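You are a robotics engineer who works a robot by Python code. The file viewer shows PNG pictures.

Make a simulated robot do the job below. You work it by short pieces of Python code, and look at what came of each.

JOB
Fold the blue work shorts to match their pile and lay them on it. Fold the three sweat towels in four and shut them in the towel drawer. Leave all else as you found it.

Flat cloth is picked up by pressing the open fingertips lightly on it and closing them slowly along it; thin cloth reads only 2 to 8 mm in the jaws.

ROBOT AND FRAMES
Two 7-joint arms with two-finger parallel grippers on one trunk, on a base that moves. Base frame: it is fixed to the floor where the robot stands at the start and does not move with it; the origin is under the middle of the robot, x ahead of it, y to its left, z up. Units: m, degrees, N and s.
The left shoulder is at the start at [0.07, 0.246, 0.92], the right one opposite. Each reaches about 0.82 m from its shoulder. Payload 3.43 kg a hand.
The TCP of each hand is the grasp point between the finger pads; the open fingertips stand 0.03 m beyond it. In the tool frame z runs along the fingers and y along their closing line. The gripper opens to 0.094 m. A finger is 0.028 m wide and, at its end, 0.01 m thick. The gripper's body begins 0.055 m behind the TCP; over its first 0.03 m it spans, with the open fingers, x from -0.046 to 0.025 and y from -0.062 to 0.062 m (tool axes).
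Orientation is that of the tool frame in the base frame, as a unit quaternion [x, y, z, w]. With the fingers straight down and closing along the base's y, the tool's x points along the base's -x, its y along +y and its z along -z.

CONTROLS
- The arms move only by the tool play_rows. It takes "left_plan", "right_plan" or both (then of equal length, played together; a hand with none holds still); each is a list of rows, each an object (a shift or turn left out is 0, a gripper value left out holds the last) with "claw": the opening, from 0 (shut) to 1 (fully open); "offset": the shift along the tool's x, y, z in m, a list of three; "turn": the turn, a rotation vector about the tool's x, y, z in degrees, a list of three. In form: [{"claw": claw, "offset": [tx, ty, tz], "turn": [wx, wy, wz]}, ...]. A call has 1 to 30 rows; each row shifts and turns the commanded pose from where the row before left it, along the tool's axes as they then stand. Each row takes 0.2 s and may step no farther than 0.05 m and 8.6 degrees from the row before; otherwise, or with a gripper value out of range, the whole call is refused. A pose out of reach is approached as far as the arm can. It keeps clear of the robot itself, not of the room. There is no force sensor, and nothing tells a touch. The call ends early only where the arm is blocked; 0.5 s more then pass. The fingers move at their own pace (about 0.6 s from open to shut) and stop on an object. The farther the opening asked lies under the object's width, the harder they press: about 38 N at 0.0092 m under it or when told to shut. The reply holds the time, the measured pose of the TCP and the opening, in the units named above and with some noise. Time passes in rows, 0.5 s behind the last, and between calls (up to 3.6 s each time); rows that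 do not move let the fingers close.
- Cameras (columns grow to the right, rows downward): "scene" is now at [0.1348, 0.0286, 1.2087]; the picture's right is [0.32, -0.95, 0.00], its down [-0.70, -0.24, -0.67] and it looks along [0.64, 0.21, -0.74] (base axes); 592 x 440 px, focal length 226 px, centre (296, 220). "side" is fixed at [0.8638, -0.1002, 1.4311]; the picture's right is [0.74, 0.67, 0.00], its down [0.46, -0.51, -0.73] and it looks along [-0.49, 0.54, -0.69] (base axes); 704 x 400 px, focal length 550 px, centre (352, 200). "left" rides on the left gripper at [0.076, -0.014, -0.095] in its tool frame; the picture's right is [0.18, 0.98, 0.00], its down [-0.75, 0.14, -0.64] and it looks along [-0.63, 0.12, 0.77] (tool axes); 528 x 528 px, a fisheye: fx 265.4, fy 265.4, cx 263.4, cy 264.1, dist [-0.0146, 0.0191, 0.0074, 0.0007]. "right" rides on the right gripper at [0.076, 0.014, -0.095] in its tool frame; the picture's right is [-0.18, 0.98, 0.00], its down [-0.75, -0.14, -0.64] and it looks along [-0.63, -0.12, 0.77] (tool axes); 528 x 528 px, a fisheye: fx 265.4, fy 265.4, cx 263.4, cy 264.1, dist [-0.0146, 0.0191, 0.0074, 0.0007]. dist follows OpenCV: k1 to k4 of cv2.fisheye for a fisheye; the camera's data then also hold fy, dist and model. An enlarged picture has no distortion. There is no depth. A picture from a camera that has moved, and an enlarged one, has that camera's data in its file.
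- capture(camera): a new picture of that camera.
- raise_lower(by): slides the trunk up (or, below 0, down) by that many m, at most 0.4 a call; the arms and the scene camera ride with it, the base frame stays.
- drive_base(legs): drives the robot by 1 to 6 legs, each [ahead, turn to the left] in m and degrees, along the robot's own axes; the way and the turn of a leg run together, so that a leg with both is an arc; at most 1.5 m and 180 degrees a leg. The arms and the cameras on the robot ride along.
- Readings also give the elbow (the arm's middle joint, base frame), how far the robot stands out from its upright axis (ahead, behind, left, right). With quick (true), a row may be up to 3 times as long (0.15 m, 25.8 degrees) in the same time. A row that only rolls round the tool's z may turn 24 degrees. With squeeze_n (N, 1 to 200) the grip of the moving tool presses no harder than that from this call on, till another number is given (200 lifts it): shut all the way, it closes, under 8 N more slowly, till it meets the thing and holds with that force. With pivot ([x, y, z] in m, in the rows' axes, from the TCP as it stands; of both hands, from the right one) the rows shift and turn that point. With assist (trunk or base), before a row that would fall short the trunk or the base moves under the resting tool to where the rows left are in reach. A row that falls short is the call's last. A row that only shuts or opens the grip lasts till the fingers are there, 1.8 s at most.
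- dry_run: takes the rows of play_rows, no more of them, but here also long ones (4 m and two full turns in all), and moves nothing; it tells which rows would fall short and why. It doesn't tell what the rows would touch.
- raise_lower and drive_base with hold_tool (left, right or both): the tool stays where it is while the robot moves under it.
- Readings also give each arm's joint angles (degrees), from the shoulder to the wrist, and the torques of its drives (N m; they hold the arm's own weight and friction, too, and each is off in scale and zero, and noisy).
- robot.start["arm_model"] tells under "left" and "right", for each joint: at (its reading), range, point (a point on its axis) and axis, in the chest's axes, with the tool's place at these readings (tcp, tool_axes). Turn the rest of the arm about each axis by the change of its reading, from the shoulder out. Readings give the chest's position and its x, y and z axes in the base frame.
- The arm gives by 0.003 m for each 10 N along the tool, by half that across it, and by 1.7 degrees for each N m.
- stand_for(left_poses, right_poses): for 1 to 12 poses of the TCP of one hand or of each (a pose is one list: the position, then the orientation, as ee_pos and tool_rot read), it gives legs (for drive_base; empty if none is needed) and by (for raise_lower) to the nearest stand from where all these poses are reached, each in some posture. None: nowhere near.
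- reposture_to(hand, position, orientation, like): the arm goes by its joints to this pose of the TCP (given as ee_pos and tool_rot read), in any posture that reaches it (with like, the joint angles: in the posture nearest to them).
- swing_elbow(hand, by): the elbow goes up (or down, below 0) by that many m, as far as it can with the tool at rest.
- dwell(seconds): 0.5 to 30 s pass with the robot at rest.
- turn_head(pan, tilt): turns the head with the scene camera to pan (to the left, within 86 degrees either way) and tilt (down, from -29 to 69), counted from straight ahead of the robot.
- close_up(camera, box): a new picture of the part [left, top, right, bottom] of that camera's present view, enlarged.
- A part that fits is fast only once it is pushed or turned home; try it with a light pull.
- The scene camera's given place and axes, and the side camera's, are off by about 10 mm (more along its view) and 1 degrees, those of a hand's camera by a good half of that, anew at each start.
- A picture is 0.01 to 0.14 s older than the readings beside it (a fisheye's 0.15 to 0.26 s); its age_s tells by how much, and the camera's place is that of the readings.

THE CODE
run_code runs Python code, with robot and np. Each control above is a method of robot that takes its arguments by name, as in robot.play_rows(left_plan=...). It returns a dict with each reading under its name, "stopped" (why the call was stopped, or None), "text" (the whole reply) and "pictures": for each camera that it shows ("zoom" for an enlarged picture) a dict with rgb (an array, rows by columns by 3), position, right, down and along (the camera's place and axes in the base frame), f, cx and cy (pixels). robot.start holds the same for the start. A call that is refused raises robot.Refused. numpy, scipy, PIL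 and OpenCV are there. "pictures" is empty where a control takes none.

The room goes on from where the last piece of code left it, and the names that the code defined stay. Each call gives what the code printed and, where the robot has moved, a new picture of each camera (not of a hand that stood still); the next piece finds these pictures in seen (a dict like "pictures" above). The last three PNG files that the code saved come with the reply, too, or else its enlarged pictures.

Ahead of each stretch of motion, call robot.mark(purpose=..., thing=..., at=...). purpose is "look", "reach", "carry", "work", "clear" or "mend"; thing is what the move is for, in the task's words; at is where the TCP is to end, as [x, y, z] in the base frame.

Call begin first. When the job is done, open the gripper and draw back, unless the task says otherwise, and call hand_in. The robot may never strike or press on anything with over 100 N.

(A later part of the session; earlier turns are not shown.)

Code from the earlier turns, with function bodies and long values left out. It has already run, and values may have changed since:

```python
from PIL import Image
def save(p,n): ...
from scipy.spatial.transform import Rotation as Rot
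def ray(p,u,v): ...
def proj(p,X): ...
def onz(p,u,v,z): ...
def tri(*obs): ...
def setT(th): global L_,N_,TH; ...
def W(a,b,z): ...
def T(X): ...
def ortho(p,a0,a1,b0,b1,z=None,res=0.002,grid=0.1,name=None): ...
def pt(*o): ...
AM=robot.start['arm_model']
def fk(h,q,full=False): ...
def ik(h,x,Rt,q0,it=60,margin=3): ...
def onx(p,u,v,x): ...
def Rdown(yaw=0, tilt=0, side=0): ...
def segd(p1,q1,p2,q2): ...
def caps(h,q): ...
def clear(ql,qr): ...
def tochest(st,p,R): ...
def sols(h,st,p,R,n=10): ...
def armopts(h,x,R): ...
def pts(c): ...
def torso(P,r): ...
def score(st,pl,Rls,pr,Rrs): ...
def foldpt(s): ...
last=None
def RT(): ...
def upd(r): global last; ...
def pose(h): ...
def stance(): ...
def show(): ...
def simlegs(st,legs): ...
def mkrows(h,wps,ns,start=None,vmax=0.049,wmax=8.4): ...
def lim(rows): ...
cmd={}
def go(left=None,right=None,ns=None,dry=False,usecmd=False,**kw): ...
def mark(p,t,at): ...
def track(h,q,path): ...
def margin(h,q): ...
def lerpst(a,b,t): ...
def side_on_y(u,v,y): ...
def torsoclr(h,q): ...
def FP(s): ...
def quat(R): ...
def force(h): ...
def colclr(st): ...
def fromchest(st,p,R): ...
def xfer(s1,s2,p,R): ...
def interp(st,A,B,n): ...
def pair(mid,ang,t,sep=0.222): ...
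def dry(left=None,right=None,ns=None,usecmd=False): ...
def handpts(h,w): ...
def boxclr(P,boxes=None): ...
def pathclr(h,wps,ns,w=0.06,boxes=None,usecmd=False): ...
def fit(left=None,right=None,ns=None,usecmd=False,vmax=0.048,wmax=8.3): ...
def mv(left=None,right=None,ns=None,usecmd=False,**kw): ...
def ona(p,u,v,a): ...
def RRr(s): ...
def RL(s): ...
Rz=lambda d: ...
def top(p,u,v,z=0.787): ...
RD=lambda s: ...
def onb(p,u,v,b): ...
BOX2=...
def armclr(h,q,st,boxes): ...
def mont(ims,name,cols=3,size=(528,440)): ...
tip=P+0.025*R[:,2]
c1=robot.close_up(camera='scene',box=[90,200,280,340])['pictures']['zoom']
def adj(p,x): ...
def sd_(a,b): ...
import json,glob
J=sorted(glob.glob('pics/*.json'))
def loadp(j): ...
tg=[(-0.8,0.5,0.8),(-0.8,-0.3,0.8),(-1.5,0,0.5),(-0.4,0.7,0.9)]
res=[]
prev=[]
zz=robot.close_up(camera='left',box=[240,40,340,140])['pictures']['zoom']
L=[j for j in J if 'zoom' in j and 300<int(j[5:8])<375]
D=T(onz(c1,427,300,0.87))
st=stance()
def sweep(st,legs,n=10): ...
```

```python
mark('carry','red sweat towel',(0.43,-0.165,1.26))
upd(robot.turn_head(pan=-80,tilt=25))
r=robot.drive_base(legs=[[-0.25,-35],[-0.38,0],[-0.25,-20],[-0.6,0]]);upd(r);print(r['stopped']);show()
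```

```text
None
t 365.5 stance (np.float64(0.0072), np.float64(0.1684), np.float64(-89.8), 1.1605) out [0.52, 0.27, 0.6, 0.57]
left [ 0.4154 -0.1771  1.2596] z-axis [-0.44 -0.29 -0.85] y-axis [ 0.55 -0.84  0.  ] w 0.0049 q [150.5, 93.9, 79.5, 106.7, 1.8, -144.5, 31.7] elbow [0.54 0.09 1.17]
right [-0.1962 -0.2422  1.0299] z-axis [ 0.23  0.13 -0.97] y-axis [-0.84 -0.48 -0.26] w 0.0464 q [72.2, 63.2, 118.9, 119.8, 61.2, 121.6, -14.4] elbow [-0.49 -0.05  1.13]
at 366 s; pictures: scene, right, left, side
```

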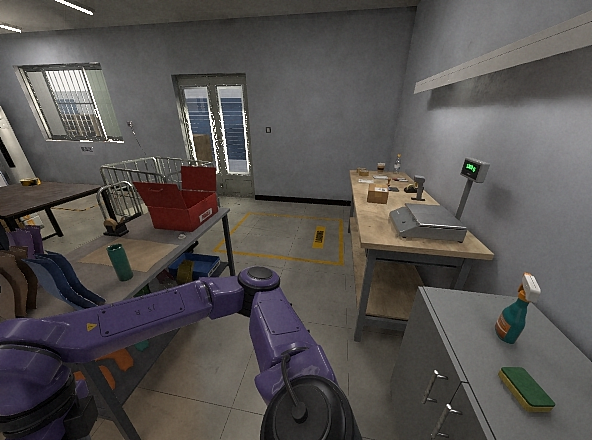

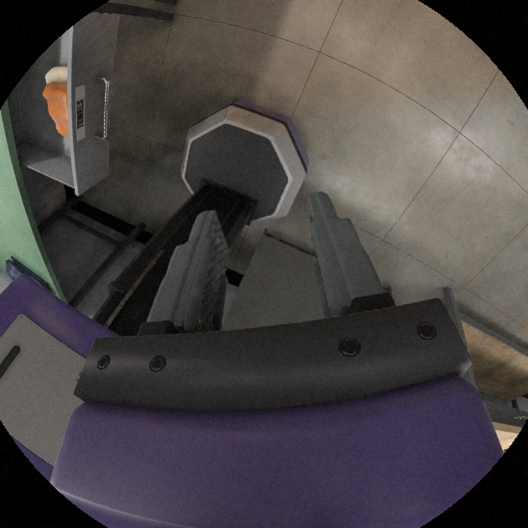

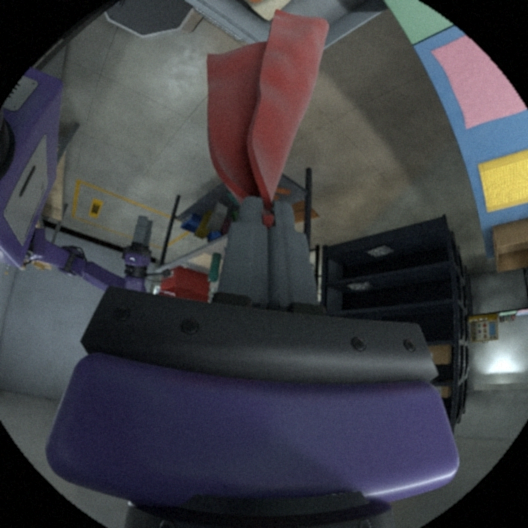

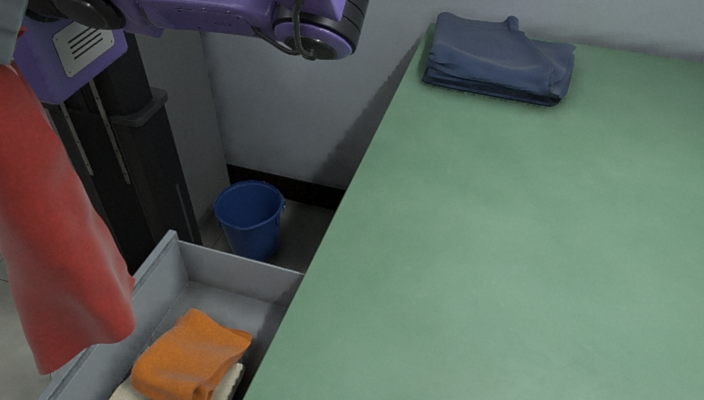

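```python
legs=[[0,93.8],[0.198,-4]];print(simlegs(stance(),legs))
mark('carry','red sweat towel',(0.55,0.585,1.26))
upd(robot.turn_head(pan=-5,tilt=50))
r=robot.drive_base(legs=legs);upd(r);print(r['stopped']);show()
```

```text
(np.float64(0.20503920119304925), np.float64(0.17530869714129396), np.float64(0.0))
None
t 375.3 stance (np.float64(0.2032), np.float64(0.1805), np.float64(1.3), 1.1606) out [0.52, 0.27, 0.6, 0.57]
left [0.5406 0.5961 1.2603] z-axis [ 0.3  -0.44 -0.85] y-axis [0.83 0.56 0.  ] w 0.0046 q [150.6, 93.9, 79.5, 106.8, 1.6, -144.5, 31.9] elbow [0.27 0.72 1.17]
right [ 0.6168 -0.0142  1.0308] z-axis [-0.13  0.22 -0.97] y-axis [ 0.5  -0.83 -0.26] w 0.0464 q [72.3, 63.2, 118.8, 119.8, 61.3, 121.6, -14.4] elbow [ 0.44 -0.31  1.13]
at 376 s; pictures: scene, right, left, side
```

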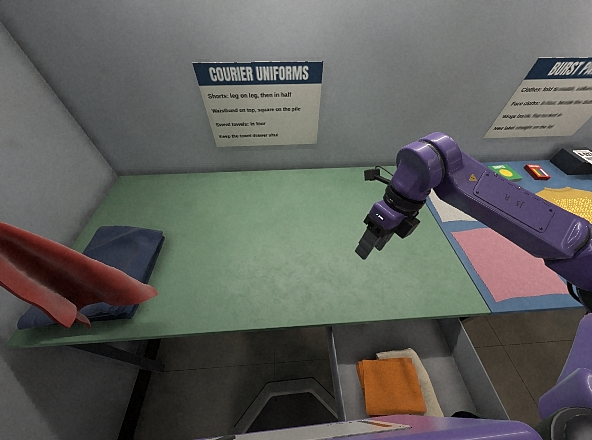

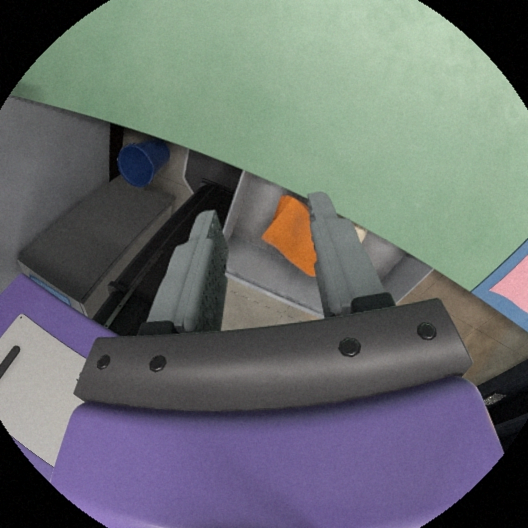

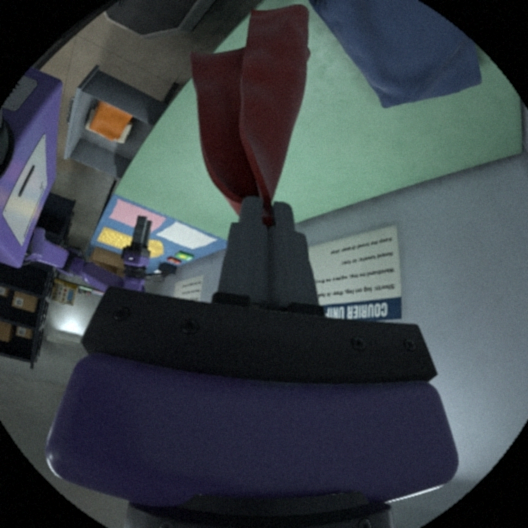

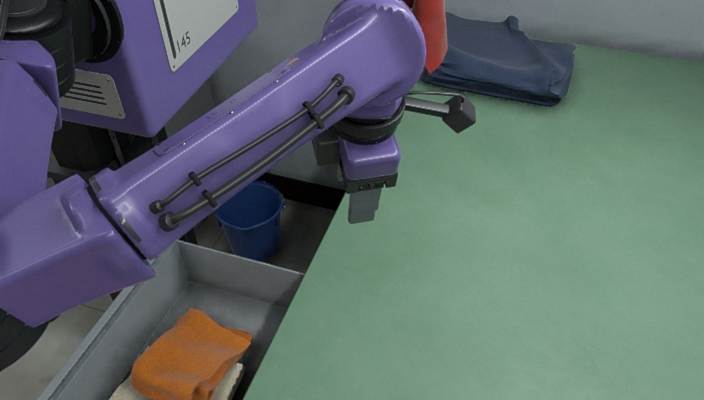

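```python
st=stance();S5=st
print(np.array(AM['right']['range']).T, np.array(AM['left']['range']).T)
wl=[((0.66,0.47,1.255),Rdown(-47,28)),((0.77,0.32,1.25),Rdown(-35,26))]
wr=[((0.655,0.03,1.05),Rdown(-135,-30)),((0.708,0.135,1.075),Rdown(-115,-62),0.62)]
ns=fit(wl,wr,[7,7],False);print(ns)
def trk(h,wps,ns,usecmd=False,step=2):
    rows,X,RR=mkrows(h,wps,ns,start=cmd.get(h) if usecmd else None)
    tr=track(h,np.array(last[h+'_joint angles']),[(stance(),x,R) for x,R in zip(X,RR)])
    for i in list(range(0,len(X)-1,step))+[len(X)-1]: print(h,X[i].round(3),tr[i][0].round(0),round(tr[i][1],4))
    return tr
trk('left',wl,ns,step=4);trk('right',wr,ns,step=4);dry(wl,wr,ns)
```

```text
[[ -66.  -23. -147.    2. -164. -164. -172.]
 [ 170.  147.  147.  144.  164.  164.  172.]] [[ -66.  -23. -147.    2. -164. -164. -172.]
 [ 170.  147.  147.  144.  164.  164.  172.]]
[7, 7]
left [0.541 0.596 1.26 ] [ 151.   94.   79.  107.    2. -144.   32.] 0.0
left [0.603 0.532 1.258] [ 147.   82.   75.  107.  -15. -122.   26.] 0.0
left [0.677 0.448 1.254] [ 140.   64.   74.  101.  -26. -105.   27.] 0.0
left [0.748 0.35  1.251] [135.  42.  73.  88. -32. -94.  34.] 0.0
left [0.77 0.32 1.25] [134.  35.  72.  82. -33. -93.  37.] 0.0
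right [ 0.617 -0.014  1.031] [ 72.  63. 119. 120.  61. 122. -14.] 0.0
right [0.636 0.006 1.04 ] [ 68.  65. 124. 127.  58. 106. -12.] 0.0
right [0.662 0.042 1.053] [ 63.  64. 128. 131.  55.  88. -10.] 0.0
right [0.697 0.112 1.07 ] [ 56.  55. 131. 124.  60.  67. -15.] 0.0
right [0.708 0.135 1.075] [ 51.  51. 133. 121.  66.  57. -23.] 0.0
[array([0.032, 1.738]), array([0.021, 5.371])] every row is in reach
at 380 s; pictures: scene, side
```

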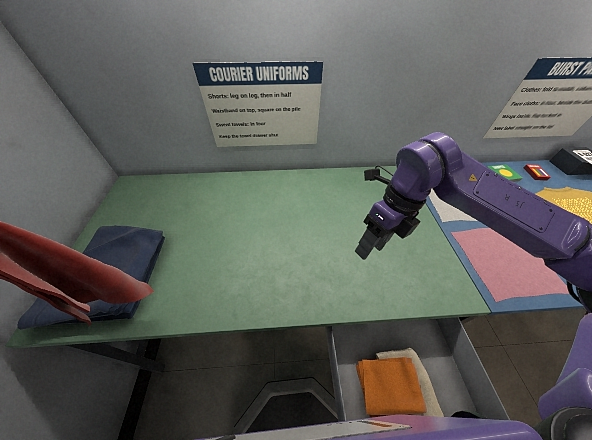

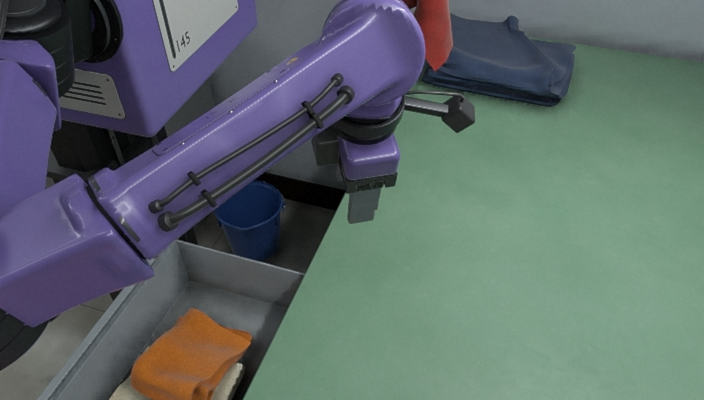

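```python
mark('reach','red sweat towel',(0.75,0.23,1.03))
r=mv(left=wl,right=wr,ns=[8,8],usecmd=False);show()
```

```text
[array([0.028, 1.521]), array([0.019, 4.7  ])] every row is in reach
left at [0.7712 0.3201 1.2489] err mm [ 1.2  0.1 -1.1] deg 0.4 w 0.0046
right at [0.7085 0.1352 1.0745] err mm [ 0.5  0.2 -0.5] deg 0.2 w 0.0586
t 385.6 stance (np.float64(0.2032), np.float64(0.1805), np.float64(1.3), 1.1604) out [0.6, 0.27, 0.46, 0.54]
left [0.7712 0.3201 1.2489] z-axis [ 0.35 -0.26 -0.9 ] y-axis [ 0.58  0.82 -0.  ] w 0.0046 q [133.9, 34.8, 71.5, 82.1, -32.3, -92.1, 36.2] elbow [0.45 0.57 1.33]
right [0.7085 0.1352 1.0745] z-axis [ 0.38  0.8  -0.47] y-axis [ 0.91 -0.43  0.  ] w 0.0586 q [57.8, 54.9, 125.7, 121.2, 70.6, 51.6, -19.7] elbow [ 0.45 -0.28  1.08]
at 386 s; pictures: scene, right, left, side
```

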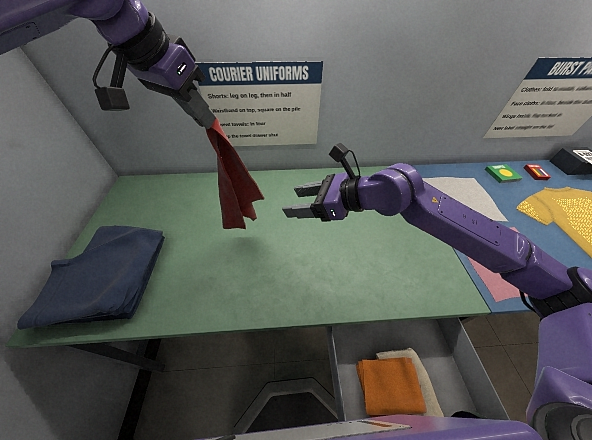

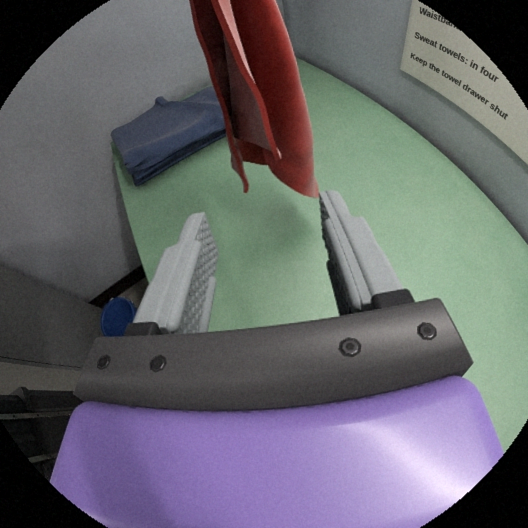

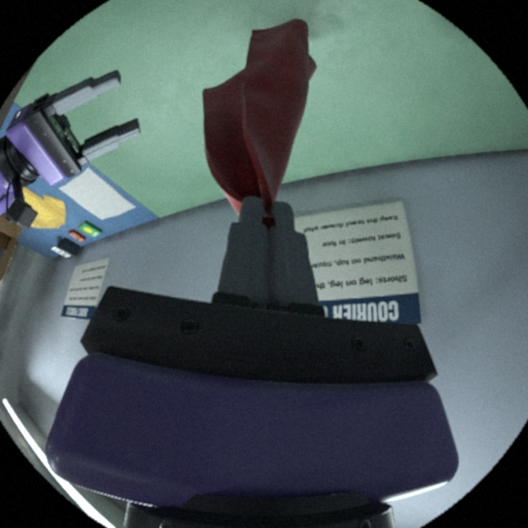

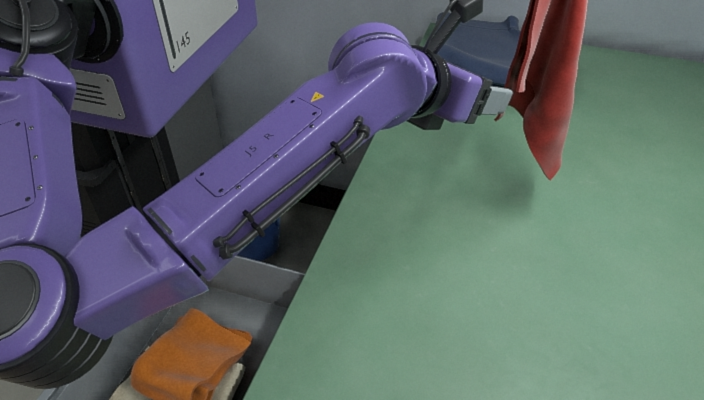

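```python
zr=robot.close_up(camera='right',box=[170,20,350,210])['pictures']['zoom'];save(zr,'a.png')
zl=robot.close_up(camera='left',box=[170,10,350,200])['pictures']['zoom'];save(zl,'b.png')
zs=robot.close_up(camera='scene',box=[180,110,330,240])['pictures']['zoom'];save(zs,'c.png')
```

```text
at 388 s; pictures: a.png, b.png, c.png
```

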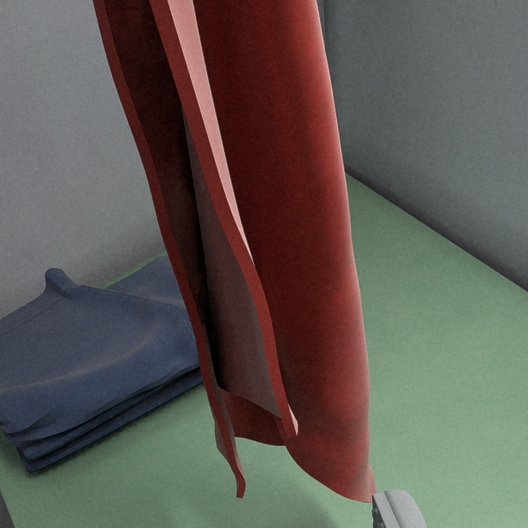

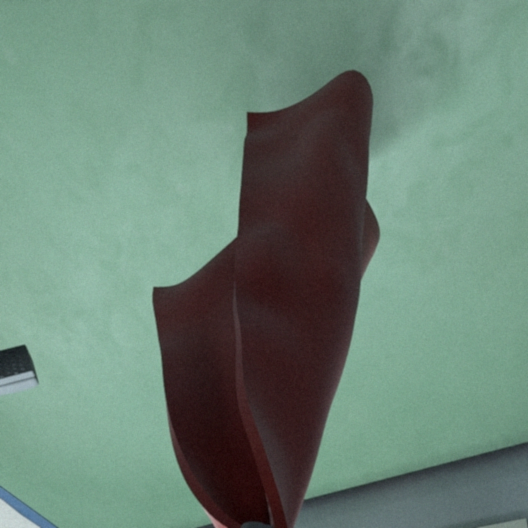

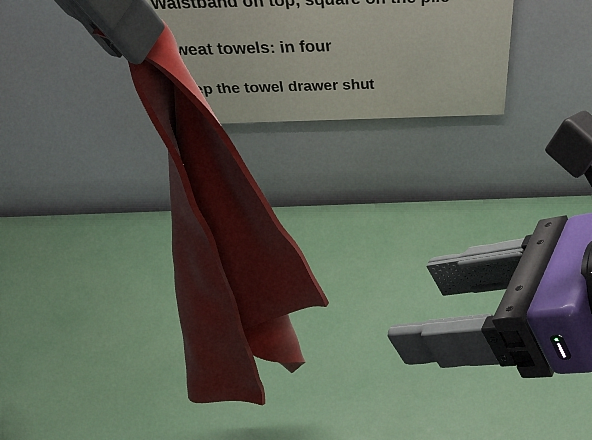

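```python
P,R=pose('left');tip=P+0.025*R[:,2];print('tip',tip)
B=pt((zr,291,437),(zl,154,288),(zs,327,304));print('B',B,np.linalg.norm(B[0]-tip))
print('B rl',pt((zr,291,437),(zl,154,288)),'B rs',pt((zr,291,437),(zs,327,304)),'B ls',pt((zl,154,288),(zs,327,304)))
A=pt((zr,240,497),(zl,248,113),(zs,263,403));print('A',A,np.linalg.norm(A[0]-tip))
print('D',pt((zr,370,502),(zs,293,372)))
def epi(p1,uv1,p2,curve):
    # nearest crossing of the sight line with a polyline in another picture
    c=np.array(curve,float);t=np.linspace(0,len(c)-1,200);C=np.c_[np.interp(t,range(len(c)),c[:,0]),np.interp(t,range(len(c)),c[:,1])]
    R_=[pt((p1,*uv1),(p2,*q)) for q in C];i=int(np.argmin([r[1][0] for r in R_]));return R_[i][0].round(3),R_[i][1][0]
up=[(291,437),(279,385),(268,330),(243,262),(205,150),(170,40)]
for uv in [(305,265),(285,235),(250,180),(215,125)]: print('edge',epi(zs,uv,zr,up))
bot=[(154,288),(170,286),(200,268),(237,238)]
for uv in [(305,308),(285,316),(262,323),(245,329)]: print('bottom',epi(zs,uv,zl,bot))
```

```text
tip [0.7801 0.3137 1.2264]
B (array([0.7616, 0.2293, 1.0275]), [0.0022, 0.0018, 0.003]) 0.21682086556346072
B rl (array([0.7614, 0.2275, 1.0262]), [0.0009, 0.0009]) B rs (array([0.7646, 0.2314, 1.0243]), [0.0019, 0.0019]) B ls (array([0.7583, 0.2313, 1.033 ]), [0.0001, 0.0001])
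A (array([0.7428, 0.2906, 0.9339]), [0.0027, 0.0026, 0.0047]) 0.29578826077065823
D (array([0.8555, 0.2882, 0.838 ]), [0.0026, 0.0026])
edge (array([0.768, 0.244, 1.065]), 0.0)
edge (array([0.766, 0.254, 1.095]), 0.0001)
edge (array([0.767, 0.271, 1.138]), 0.0029)
edge (array([0.783, 0.29 , 1.148]), 0.0209)
bottom (array([0.764, 0.249, 1.024]), 0.0)
bottom (array([0.765, 0.266, 1.015]), 0.0)
bottom (array([0.762, 0.282, 1.015]), 0.0027)
bottom (array([0.755, 0.289, 1.023]), 0.0087)
at 388 s; pictures: none, as the robot has not moved
```

```python
Rq=Rdown(-93,-65);g=np.array((0.7635,0.237,1.046))
wr=[(g-0.055*Rq[:,2],Rdown(-97,-64),0.55),(g,Rq),(g,Rq,0.0),(g,)]
mark('reach','red sweat towel',g)
r=mv(right=wr,ns=[4,4,4,2],usecmd=True,squeeze_n=15);show()
zr=robot.close_up(camera='right',box=[170,90,350,290])['pictures']['zoom'];save(zr,'a.png')
zs=robot.close_up(camera='scene',box=[180,110,330,240])['pictures']['zoom'];save(zs,'c.png')
```

```text
[array([0.022, 4.527])] every row is in reach
right at [0.7646 0.2369 1.0453] err mm [ 1.1 -0.1 -0.7] deg 0.4 w 0.0078
t 393.5 stance (np.float64(0.2032), np.float64(0.1805), np.float64(1.3), 1.1604) out [0.61, 0.27, 0.46, 0.44]
left [0.7712 0.3198 1.2488] z-axis [ 0.36 -0.25 -0.9 ] y-axis [ 0.57  0.82 -0.  ] w 0.0046 q [134.0, 34.7, 71.3, 82.2, -32.4, -92.1, 36.6] elbow [0.45 0.57 1.33]
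right [0.7646 0.2369 1.0453] z-axis [ 0.04  0.9  -0.43] y-axis [ 1.   -0.05 -0.  ] w 0.0078 q [63.8, 28.1, 120.0, 87.0, 90.7, 62.0, -62.3] elbow [ 0.53 -0.17  1.06]
at 394 s; pictures: scene, right, side, a.png, c.png
```

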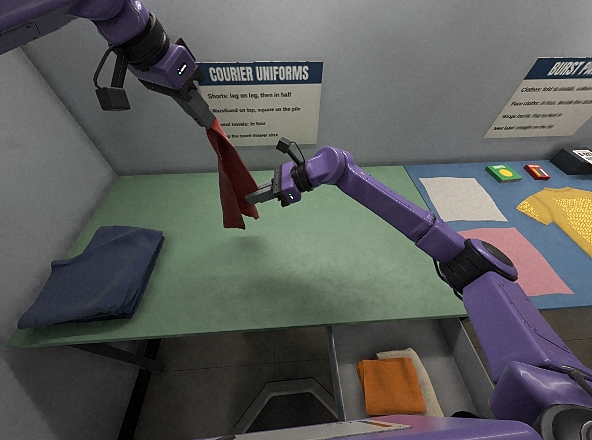

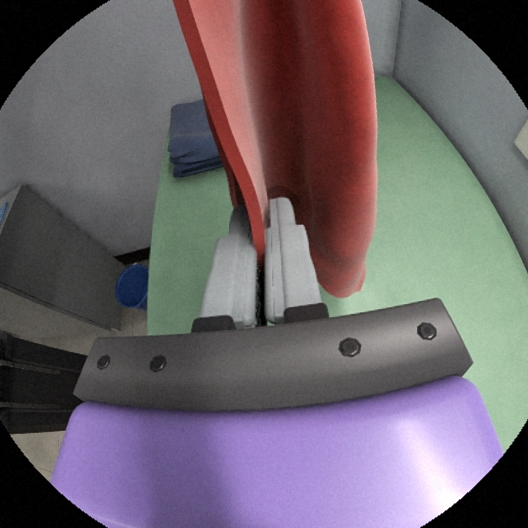

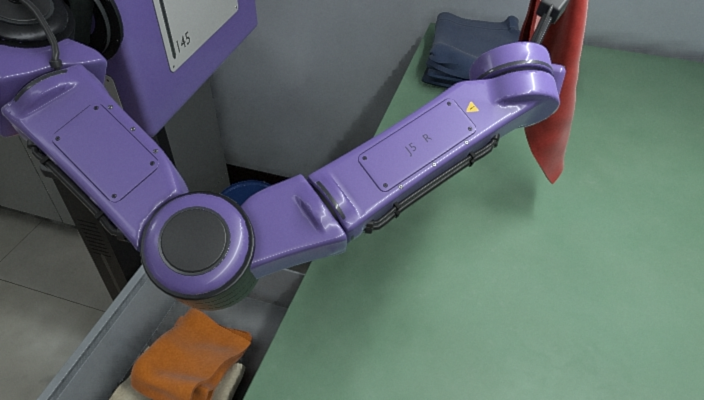

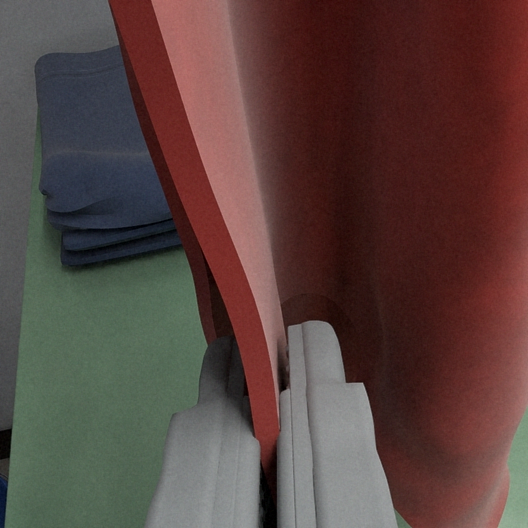

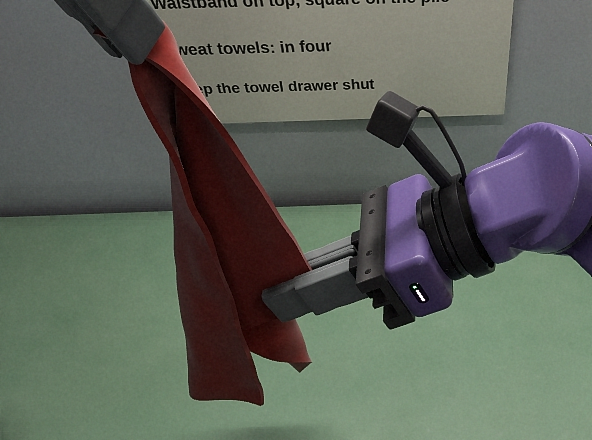

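```python
CP={'left':np.array([0.076,-0.014,-0.095]),'right':np.array([0.076,0.014,-0.095])}
def camR(h):
    p=robot.capture(camera=h)['pictures'][h];P,R=pose(h)
    C=np.array([T(np.array(p[k])) for k in('right','down','along')]).T
    return R.T@C,R.T@(T(np.array(p['position']))-P)
CR={h:camR(h) for h in CP};print(CR)
def handof(j):
    d=json.load(open(j));h='left' if 'left' in j else 'right'
    C=np.array([T(np.array(d[k])) for k in('right','down','along')]).T;R=C@CR[h][0].T
    return T(np.array(d['position']))-R@CR[h][1],R
pv={}
for j in J:
    if ('left' in j or 'right' in j) and 160<int(j[5:8])<378:
        P,R=handof(j);h=j[9:-5]
        if h in pv and np.linalg.norm(pv[h]-P)<0.002: continue
        pv[h]=P;print(j[5:-5],P.round(3),R[:,2].round(2),R[:,0].round(2))
```

```text
{'left': (array([[ 0.1823, -0.7542, -0.6309],
       [ 0.9833,  0.1405,  0.1162],
       [ 0.001 , -0.6415,  0.7671]]), array([ 0.0754, -0.014 , -0.0947])), 'right': (array([[-0.1846, -0.754 , -0.6305],
       [ 0.9828, -0.1433, -0.1165],
       [-0.0024, -0.6412,  0.7674]]), array([ 0.0757,  0.0128, -0.0945]))}
164_left [0.62  0.441 0.98 ] [ 0.15 -0.09 -0.98] [-0.85  0.5  -0.17]
164_right [ 0.784 -0.107  0.92 ] [ 0.    0.01 -1.  ] [1. 0. 0.]
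175_right [ 0.783 -0.126  0.87 ] [ 0.   -0.01 -1.  ] [1. 0. 0.]
179_right [0.74  0.121 1.198] [-0.  0. -1.] [ 0.71  0.71 -0.  ]
188_left [0.717 0.311 0.999] [-0.15 -0.91 -0.37] [ 0.06  0.37 -0.93]
188_right [0.7   0.136 1.199] [ 0. -0. -1.] [-0.58  0.82 -0.  ]
192_left [0.69  0.209 0.982] [-0.16 -0.91 -0.37] [ 0.06  0.37 -0.93]
196_left [0.63  0.287 1.111] [ 0.   -0.13 -0.99] [-0.01  0.99 -0.13]
196_right [0.63  0.061 1.126] [-0.01  0.71 -0.71] [-0.    0.71  0.71]
200_left [0.759 0.29  0.876] [ 0.   -0.13 -0.99] [-0.    0.99 -0.13]
200_right [0.76  0.056 0.908] [-0.    0.71 -0.71] [-0.    0.71  0.71]
204_left [0.829 0.29  0.881] [ 0.   -0.13 -0.99] [-0.01  0.99 -0.13]
204_right [0.83  0.056 0.913] [-0.    0.71 -0.71] [-0.    0.71  0.71]
208_left [0.71  0.279 0.901] [ 0.26 -0.14 -0.96] [ 0.04  0.99 -0.13]
208_right [0.71  0.046 0.934] [ 0.18  0.7  -0.69] [-0.18  0.71  0.68]
215_left [0.55  0.286 1.103] [ 0.   -0.13 -0.99] [-0.    0.99 -0.13]
215_right [0.55  0.054 1.142] [-0.    0.71 -0.71] [-0.01  0.71  0.71]
220_left [0.785 0.288 0.915] [ 0.   -0.13 -0.99] [-0.    0.99 -0.13]
220_right [0.785 0.054 0.932] [-0.01  0.7  -0.71] [-0.    0.71  0.7 ]
224_left [0.556 0.249 0.826] [ 0.75 -0.02 -0.66] [-0.05  0.99 -0.09]
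224_right [0.575 0.033 0.83 ] [ 0.32  0.76 -0.56] [-0.54  0.63  0.55]
228_left [0.545 0.25  0.824] [ 0.75 -0.02 -0.66] [-0.05  0.99 -0.09]
228_right [0.567 0.021 0.826] [ 0.32  0.76 -0.56] [-0.54  0.63  0.56]
233_left [0.649 0.351 0.901] [ 0.11 -0.16 -0.98] [-0.09  0.98 -0.17]
233_right [ 0.61  -0.061  0.891] [ 0.2   0.31 -0.93] [0.16 0.93 0.34]
239_right [0.634 0.039 0.875] [ 0. -0. -1.] [ 0.99  0.13 -0.  ]
240_left [0.651 0.5   0.99 ] [-0.   -0.57 -0.82] [-0.    0.82 -0.57]
250_right [0.647 0.138 0.874] [-0.    0.01 -1.  ] [ 0.99  0.1  -0.  ]
258_right [ 0.384 -0.027  0.783] [-0.    0.71 -0.7 ] [ 1.    0.01 -0.  ]
265_right [ 0.385 -0.172  0.716] [ 0.    0.82 -0.57] [ 1. -0.  0.]
272_right [ 0.389 -0.222  0.798] [ 0.    0.47 -0.88] [ 1. -0.  0.]
279_right [ 0.751 -0.22   0.884] [-0.01  0.   -1.  ] [-0.36  0.93  0.  ]
289_right [ 0.729 -0.226  0.865] [ 0. -0. -1.] [-0.36  0.93 -0.  ]
295_right [0.7   0.122 1.244] [ 0.  0. -1.] [0. 1. 0.]
301_left [0.706 0.321 1.   ] [ 0.28 -0.88 -0.37] [-0.12  0.35 -0.93]
309_left [0.752 0.189 0.928] [ 0.28 -0.88 -0.38] [-0.12  0.36 -0.93]
319_left [0.757 0.176 0.926] [ 0.29 -0.88 -0.37] [-0.11  0.36 -0.93]
323_left [0.76  0.315 1.096] [ 0.   -0.14 -0.99] [-0.    0.99 -0.14]
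323_right [0.752 0.004 1.085] [ 0.25  0.62 -0.75] [-0.93  0.38  0.  ]
328_left [0.62  0.316 0.986] [ 0.   -0.14 -0.99] [-0.    0.99 -0.14]
328_right [0.611 0.001 0.971] [ 0.24  0.62 -0.75] [-0.93  0.37  0.01]
332_left [0.554 0.315 0.906] [ 0.   -0.14 -0.99] [-0.    0.99 -0.14]
332_right [ 0.545 -0.001  0.892] [ 0.24  0.62 -0.75] [-0.93  0.37  0.01]
337_left [0.705 0.335 0.828] [-0.52 -0.14 -0.84] [-0.07  0.99 -0.11]
337_right [0.696 0.016 0.827] [ 0.    0.65 -0.76] [-0.96  0.21  0.18]
341_left [0.679 0.461 0.951] [ 0.   -0.42 -0.91] [-0.    0.91 -0.42]
342_right [0.678 0.02  0.92 ] [ 0.16  0.05 -0.99] [-0.34  0.94 -0.01]
351_right [0.619 0.118 0.954] [-0.    0.34 -0.94] [ 1.  0. -0.]
357_right [ 0.378 -0.005  0.786] [ 0.    0.82 -0.57] [ 1. -0. -0.]
362_right [ 0.377 -0.135  0.726] [ 0.    0.85 -0.52] [ 1.   -0.01  0.  ]
369_right [ 0.387 -0.23   0.819] [-0.01  0.47 -0.88] [ 1.    0.   -0.01]
at 394 s; pictures: none, as the robot has not moved
```

```python
def Ry(s): return Rot.from_euler('y',-s,degrees=True).as_matrix()
def RL2(s): return Ry(s)@Rdown(-90,14)
def RR2(s): return Ry(s)@Rdown(-90,-15)
wl=[((0.70,0.30,1.20),Rdown(-60,20)),((0.60,0.275,1.16),Rdown(-80,16)),((0.545,0.27,1.15),RL2(0))]
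wr=[((0.69,0.152,1.085),Rdown(-92,-45)),((0.60,0.08,1.13),Rdown(-90,-24)),((0.545,0.068,1.14),RR2(0))]
ns=fit(wl,wr,[5,5,4],True);print(ns)
def gap(wl,wr,ns,usecmd=True):
    _,XL,RL_=mkrows('left',wl,ns,start=cmd['left'] if usecmd else None);_,XR,RR_=mkrows('right',wr,ns,start=cmd['right'] if usecmd else None)
    return np.array([np.linalg.norm(xl+0.025*rl[:,2]-(xr+0.014*rr[:,0])) for xl,rl,xr,rr in zip(XL,RL_,XR,RR_)]).round(3)
print(gap(wl,wr,ns))
trk('left',wl,ns,True,4);trk('right',wr,ns,True,4);dry(wl,wr,ns,True)
```

```text
[5, 5, 4]
[0.184 0.176 0.167 0.16  0.156 0.155 0.156 0.159 0.165 0.171 0.175 0.178 0.18  0.182 0.183]
left [0.77 0.32 1.25] [134.  35.  71.  82. -33. -92.  37.] 0.0
left [0.717 0.305 1.21 ] [131.  40.  75.  93. -29. -95.  24.] 0.0
left [0.639 0.283 1.173] [130.  45.  77. 109. -27. -95.  18.] 0.0
left [0.567 0.272 1.154] [131.  48.  80. 121. -24. -95.  14.] 0.0
left [0.545 0.27  1.15 ] [131.  48.  81. 124. -22. -96.  13.] 0.0001
right [0.764 0.237 1.046] [ 64.  28. 120.  87.  91.  62. -62.] 0.0
right [0.707 0.169 1.076] [ 74.  42. 116. 104.  84.  75. -52.] 0.0
right [0.635 0.101 1.115] [ 86.  53. 114. 117.  81.  95. -51.] 0.0
right [0.567 0.072 1.136] [ 96.  56. 113. 127.  79. 111. -49.] 0.0
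right [0.545 0.068 1.14 ] [100.  56. 112. 129.  78. 116. -48.] 0.0
[array([0.024, 5.14 ]), array([0.028, 4.219])] every row is in reach
at 394 s; pictures: scene, side
```

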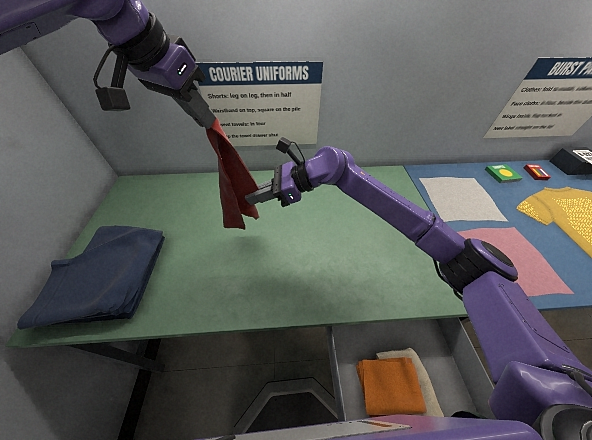

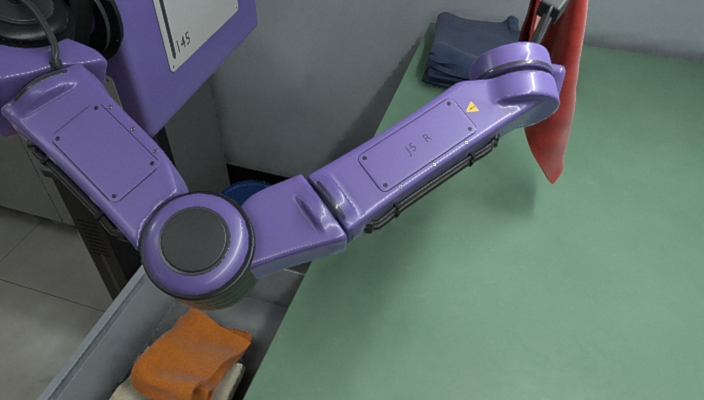

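```python
wl=[((0.70,0.30,1.23),Rdown(-60,20)),((0.60,0.275,1.175),Rdown(-80,16)),((0.545,0.27,1.15),RL2(0))]
wr=[((0.69,0.14,1.125),Rdown(-92,-45)),((0.60,0.078,1.145),Rdown(-90,-24)),((0.545,0.070,1.14),RR2(0))]
ns=[5,5,4];print(gap(wl,wr,ns))
mark('work','red sweat towel',(0.545,0.07,1.14))
r=mv(left=wl,right=wr,ns=ns,usecmd=True);show()
```

```text
[0.184 0.175 0.165 0.158 0.157 0.16  0.164 0.167 0.171 0.175 0.177 0.179 0.18  0.181 0.181]
[array([0.026, 5.14 ]), array([0.034, 4.219])] every row is in reach
left at [0.5456 0.2696 1.1494] err mm [ 0.6 -0.4 -0.6] deg 0.6 w 0.0049
right at [0.5459 0.0706 1.1387] err mm [ 0.9  0.6 -1.3] deg 0.4 w 0.0076
t 397.2 stance (np.float64(0.2032), np.float64(0.1805), np.float64(1.3), 1.1607) out [0.4, 0.27, 0.51, 0.54]
left [0.5456 0.2696 1.1494] z-axis [-0.   -0.24 -0.97] y-axis [ 1.    0.01 -0.01] w 0.0049 q [129.5, 48.3, 82.6, 124.3, -22.6, -96.5, 13.8] elbow [0.43 0.63 1.29]
right [0.5459 0.0706 1.1387] z-axis [ 0.    0.26 -0.97] y-axis [ 1.   -0.01 -0.  ] w 0.0076 q [99.7, 55.5, 111.9, 129.5, 78.5, 115.2, -46.9] elbow [ 0.47 -0.28  1.2 ]
at 397 s; pictures: scene, right, left, side
```

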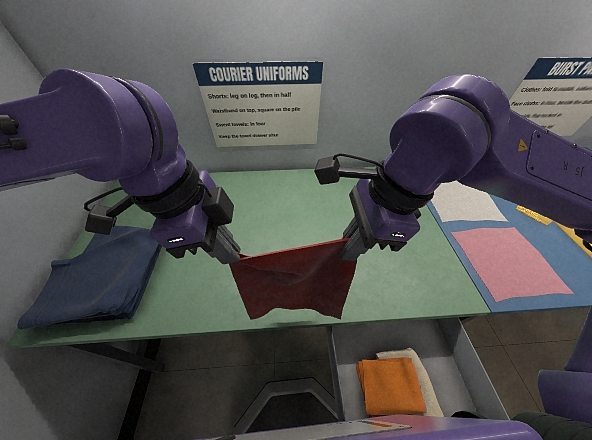

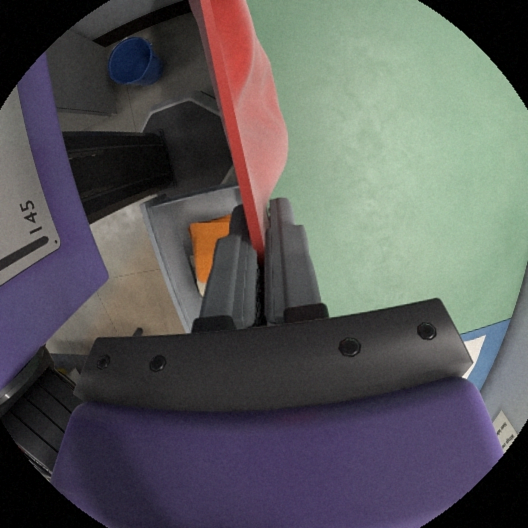

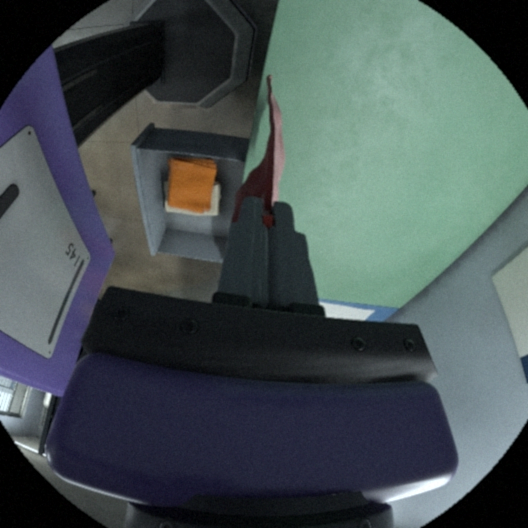

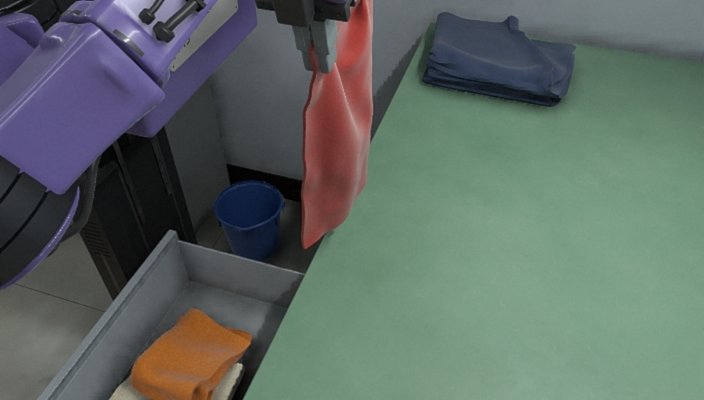

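```python
zs=robot.close_up(camera='scene',box=[215,225,375,345])['pictures']['zoom'];save(zs,'a.png')
zd=robot.close_up(camera='side',box=[230,100,450,270])['pictures']['zoom'];save(zd,'b.png')
pl_=robot.capture(camera='left')['pictures']['left'];save(pl_,'c.png')
```

```text
at 401 s; pictures: a.png, b.png, c.png
```

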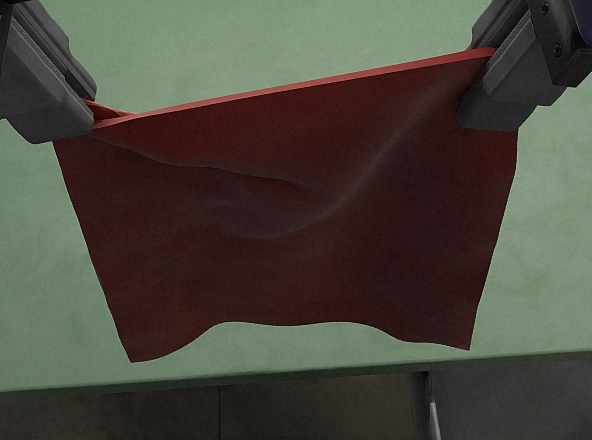

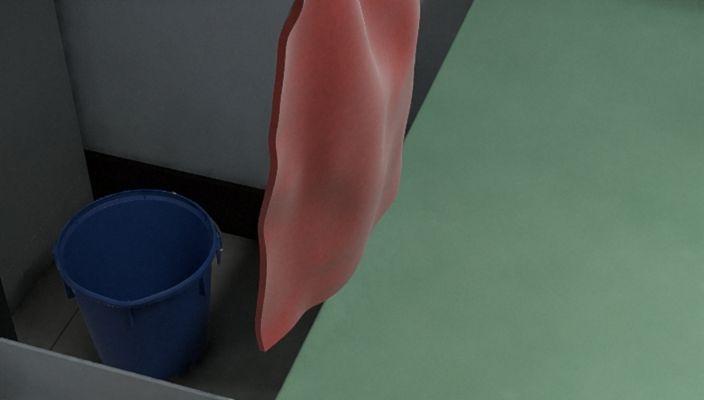

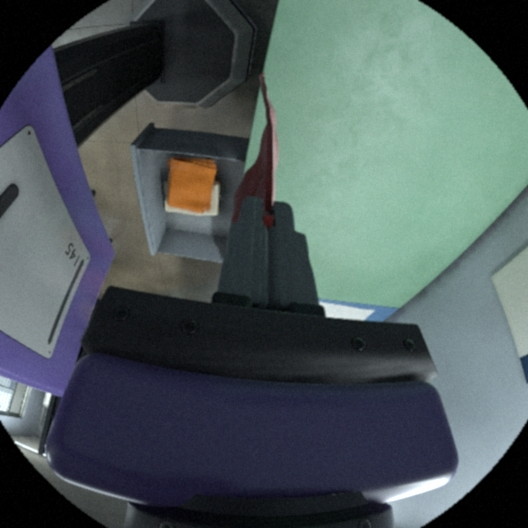

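```python
print('R',pt((zs,470,350),(zd,263,351)),'L',pt((zs,132,362),(pl_,262,75)))
print(T(ona(zs,470,350,0.53)),T(ona(zs,132,362,0.52)))
```

```text
R (array([0.5094, 0.0437, 0.826 ]), [0.0005, 0.0005]) L (array([0.5218, 0.2785, 0.8308]), [0.0069, 0.0069])
[ 0.4953 -0.1906  0.7524] [0.591  0.0477 0.8167]
at 401 s; pictures: none, as the robot has not moved
```

```python
path=[(0.59,1.10,0),(0.67,1.072,0),(0.76,1.03,0),(0.825,0.97,0),(0.855,0.915,0)]
wl=[((a,0.27,z+0.008),RL2(s)) for a,z,s in path];wr=[((a,0.07,z),RR2(s)) for a,z,s in path]
ns=[3,3,4,4,3]
mark('work','red sweat towel',(0.855,0.07,0.915))
r=mv(left=wl,right=wr,ns=ns,usecmd=True);show()
zs=robot.close_up(camera='scene',box=[205,175,385,310])['pictures']['zoom'];save(zs,'a.png')
```

```text
[array([0.03, 0.  ]), array([0.03, 0.  ])] every row is in reach
left at [0.8551 0.2702 0.9223] err mm [ 0.1  0.2 -0.7] deg 0.6 w 0.0049
right at [0.8559 0.0698 0.9138] err mm [ 0.9 -0.2 -1.2] deg 0.1 w 0.0076
t 405.0 stance (np.float64(0.2032), np.float64(0.1805), np.float64(1.3), 1.1612) out [0.71, 0.27, 0.35, 0.39]
left [0.8551 0.2702 0.9223] z-axis [-0.   -0.24 -0.97] y-axis [ 1.    0.01 -0.01] w 0.0049 q [89.4, 11.4, 78.6, 44.6, -43.6, -88.8, -34.6] elbow [0.56 0.46 1.15]
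right [0.8559 0.0698 0.9138] z-axis [-0.    0.26 -0.97] y-axis [ 1.  0. -0.] w 0.0076 q [81.7, 21.3, 94.2, 52.7, 68.1, 93.6, -87.2] elbow [ 0.56 -0.14  1.12]
at 405 s; pictures: scene, right, left, side, a.png
```

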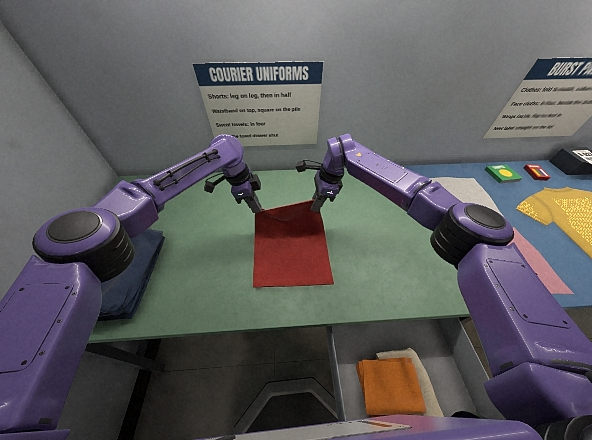

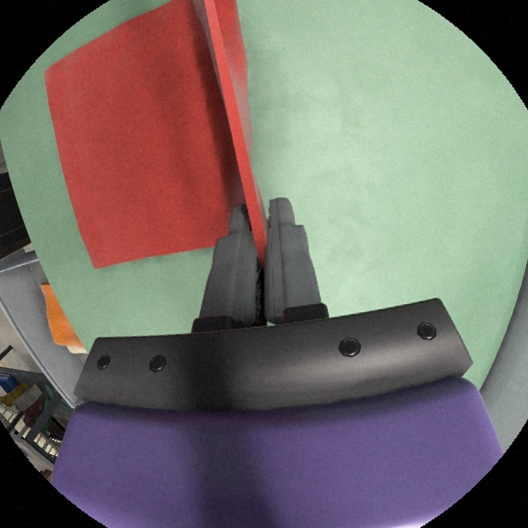

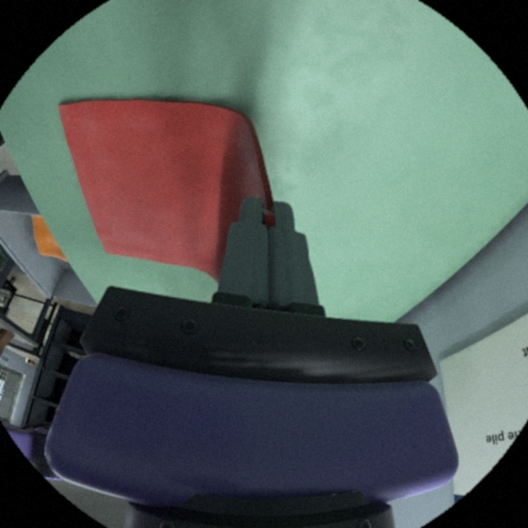

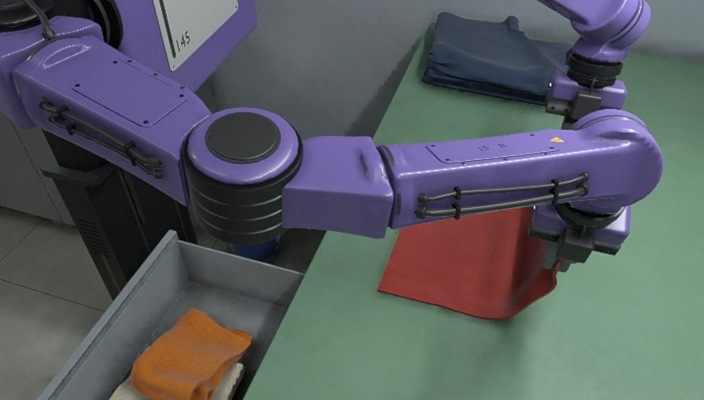

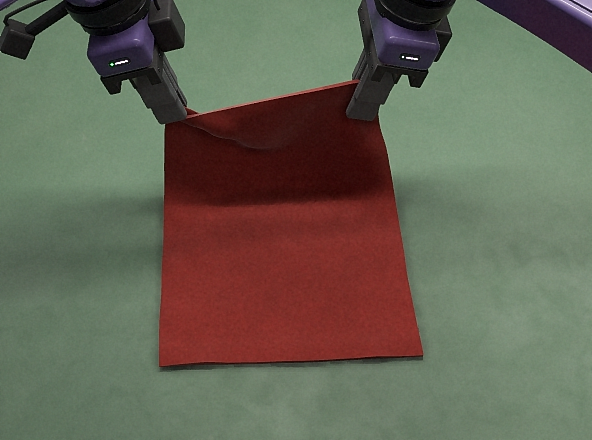

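```python
pr=seen['right'];pl=seen['left']
print('R',T(onz(pr,95,267.5,0.784)),T(onz(pl,105,252,0.784)),T(onz(zs,423,356,0.784)))
print('L',T(onz(pr,46,72,0.784)),T(onz(pl,59,105,0.784)),T(onz(zs,160,366,0.784)))
zr=robot.close_up(camera='right',box=[170,130,350,330])['pictures']['zoom'];save(zr,'a.png')
zl=robot.close_up(camera='left',box=[190,110,340,290])['pictures']['zoom'];save(zl,'b.png')
zs2=robot.close_up(camera='scene',box=[235,185,340,245])['pictures']['zoom'];save(zs2,'c.png')
```

```text
R [0.6331 0.0374 0.784 ] [0.6449 0.0512 0.784 ] [0.6286 0.0404 0.784 ]
L [0.6384 0.2822 0.784 ] [0.6496 0.2827 0.784 ] [0.6347 0.2883 0.784 ]
at 405 s; pictures: a.png, b.png, c.png
```

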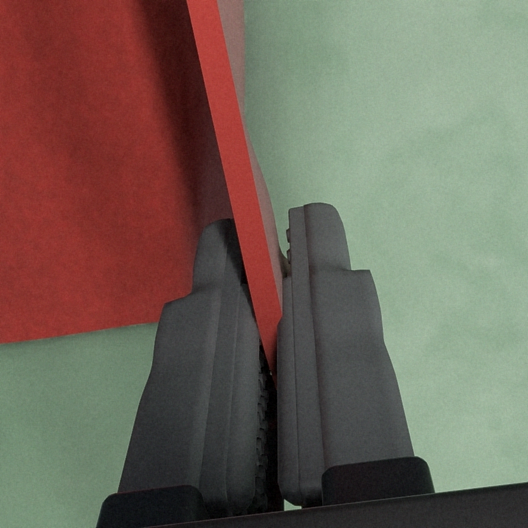

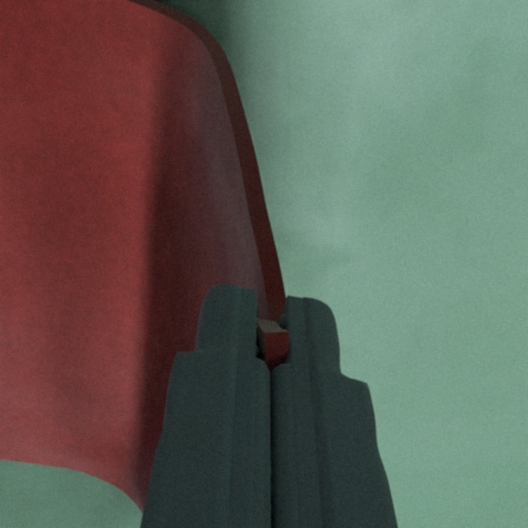

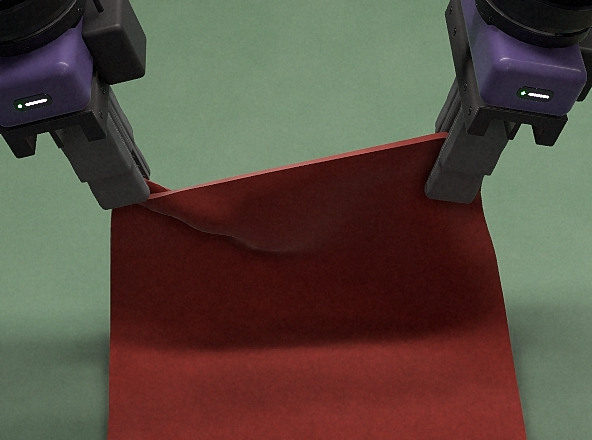

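```python
path=[(0.80,0.918,10),(0.735,0.895,25),(0.675,0.855,40),(0.640,0.823,50)]
wl=[((a+0.003,0.269,z+0.001),RL2(s)) for a,z,s in path];wr=[((a-0.002,0.066,z),RR2(s)) for a,z,s in path]
ns=[3,3,3,4];print(gap(wl,wr,ns),pathclr('left',wl,ns,0.005,usecmd=True),pathclr('right',wr,ns,0.008,usecmd=True))
trk('left',wl,ns,True,20);trk('right',wr,ns,True,20)
mark('work','red sweat towel',(0.638,0.066,0.823))
r=mv(left=wl,right=wr,ns=ns,usecmd=True);show()
zs=robot.close_up(camera='scene',box=[215,205,375,325])['pictures']['zoom'];save(zs,'a.png')
```

```text
[0.182 0.183 0.184 0.186 0.186 0.186 0.186 0.186 0.186 0.186 0.186 0.186 0.186 0.186] [0.111 0.109 0.107 0.105 0.1   0.091 0.081 0.069 0.055 0.043 0.034 0.025 0.018 0.014] [0.102 0.103 0.103 0.103 0.099 0.09  0.08  0.067 0.053 0.041 0.031 0.023 0.016 0.011]
left [0.855 0.27  0.923] [ 89.  11.  79.  44. -44. -89. -35.] 0.0
left [0.643 0.269 0.824] [  79.   43.   58.  126. -160.  -73.   44.] 0.0
right [0.855 0.07  0.915] [ 82.  21.  94.  53.  68.  94. -87.] 0.0
right [0.638 0.066 0.823] [ 52.  58.  83. 130. -25.  68. -12.] 0.0
[array([0.026, 5.   ]), array([0.026, 5.   ])] every row is in reach
left at [0.6424 0.2684 0.8235] err mm [-0.6 -0.6 -0.5] deg 0.4 w 0.0049
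right at [0.639  0.0668 0.8226] err mm [ 1.   0.8 -0.4] deg 0.3 w 0.0073
t 408.3 stance (np.float64(0.2032), np.float64(0.1805), np.float64(1.3), 1.1602) out [0.47, 0.27, 0.5, 0.54]
left [0.6424 0.2684 0.8235] z-axis [ 0.74 -0.25 -0.62] y-axis [0.64 0.01 0.76] w 0.0049 q [77.4, 43.2, 59.2, 126.0, -160.5, -73.4, 42.7] elbow [0.48 0.61 1.1 ]
right [0.639  0.0668 0.8226] z-axis [ 0.74  0.26 -0.62] y-axis [0.64 0.   0.76] w 0.0073 q [51.0, 58.1, 84.1, 130.0, -24.4, 68.4, -13.1] elbow [ 0.42 -0.29  1.05]
at 408 s; pictures: scene, right, left, side, a.png
```

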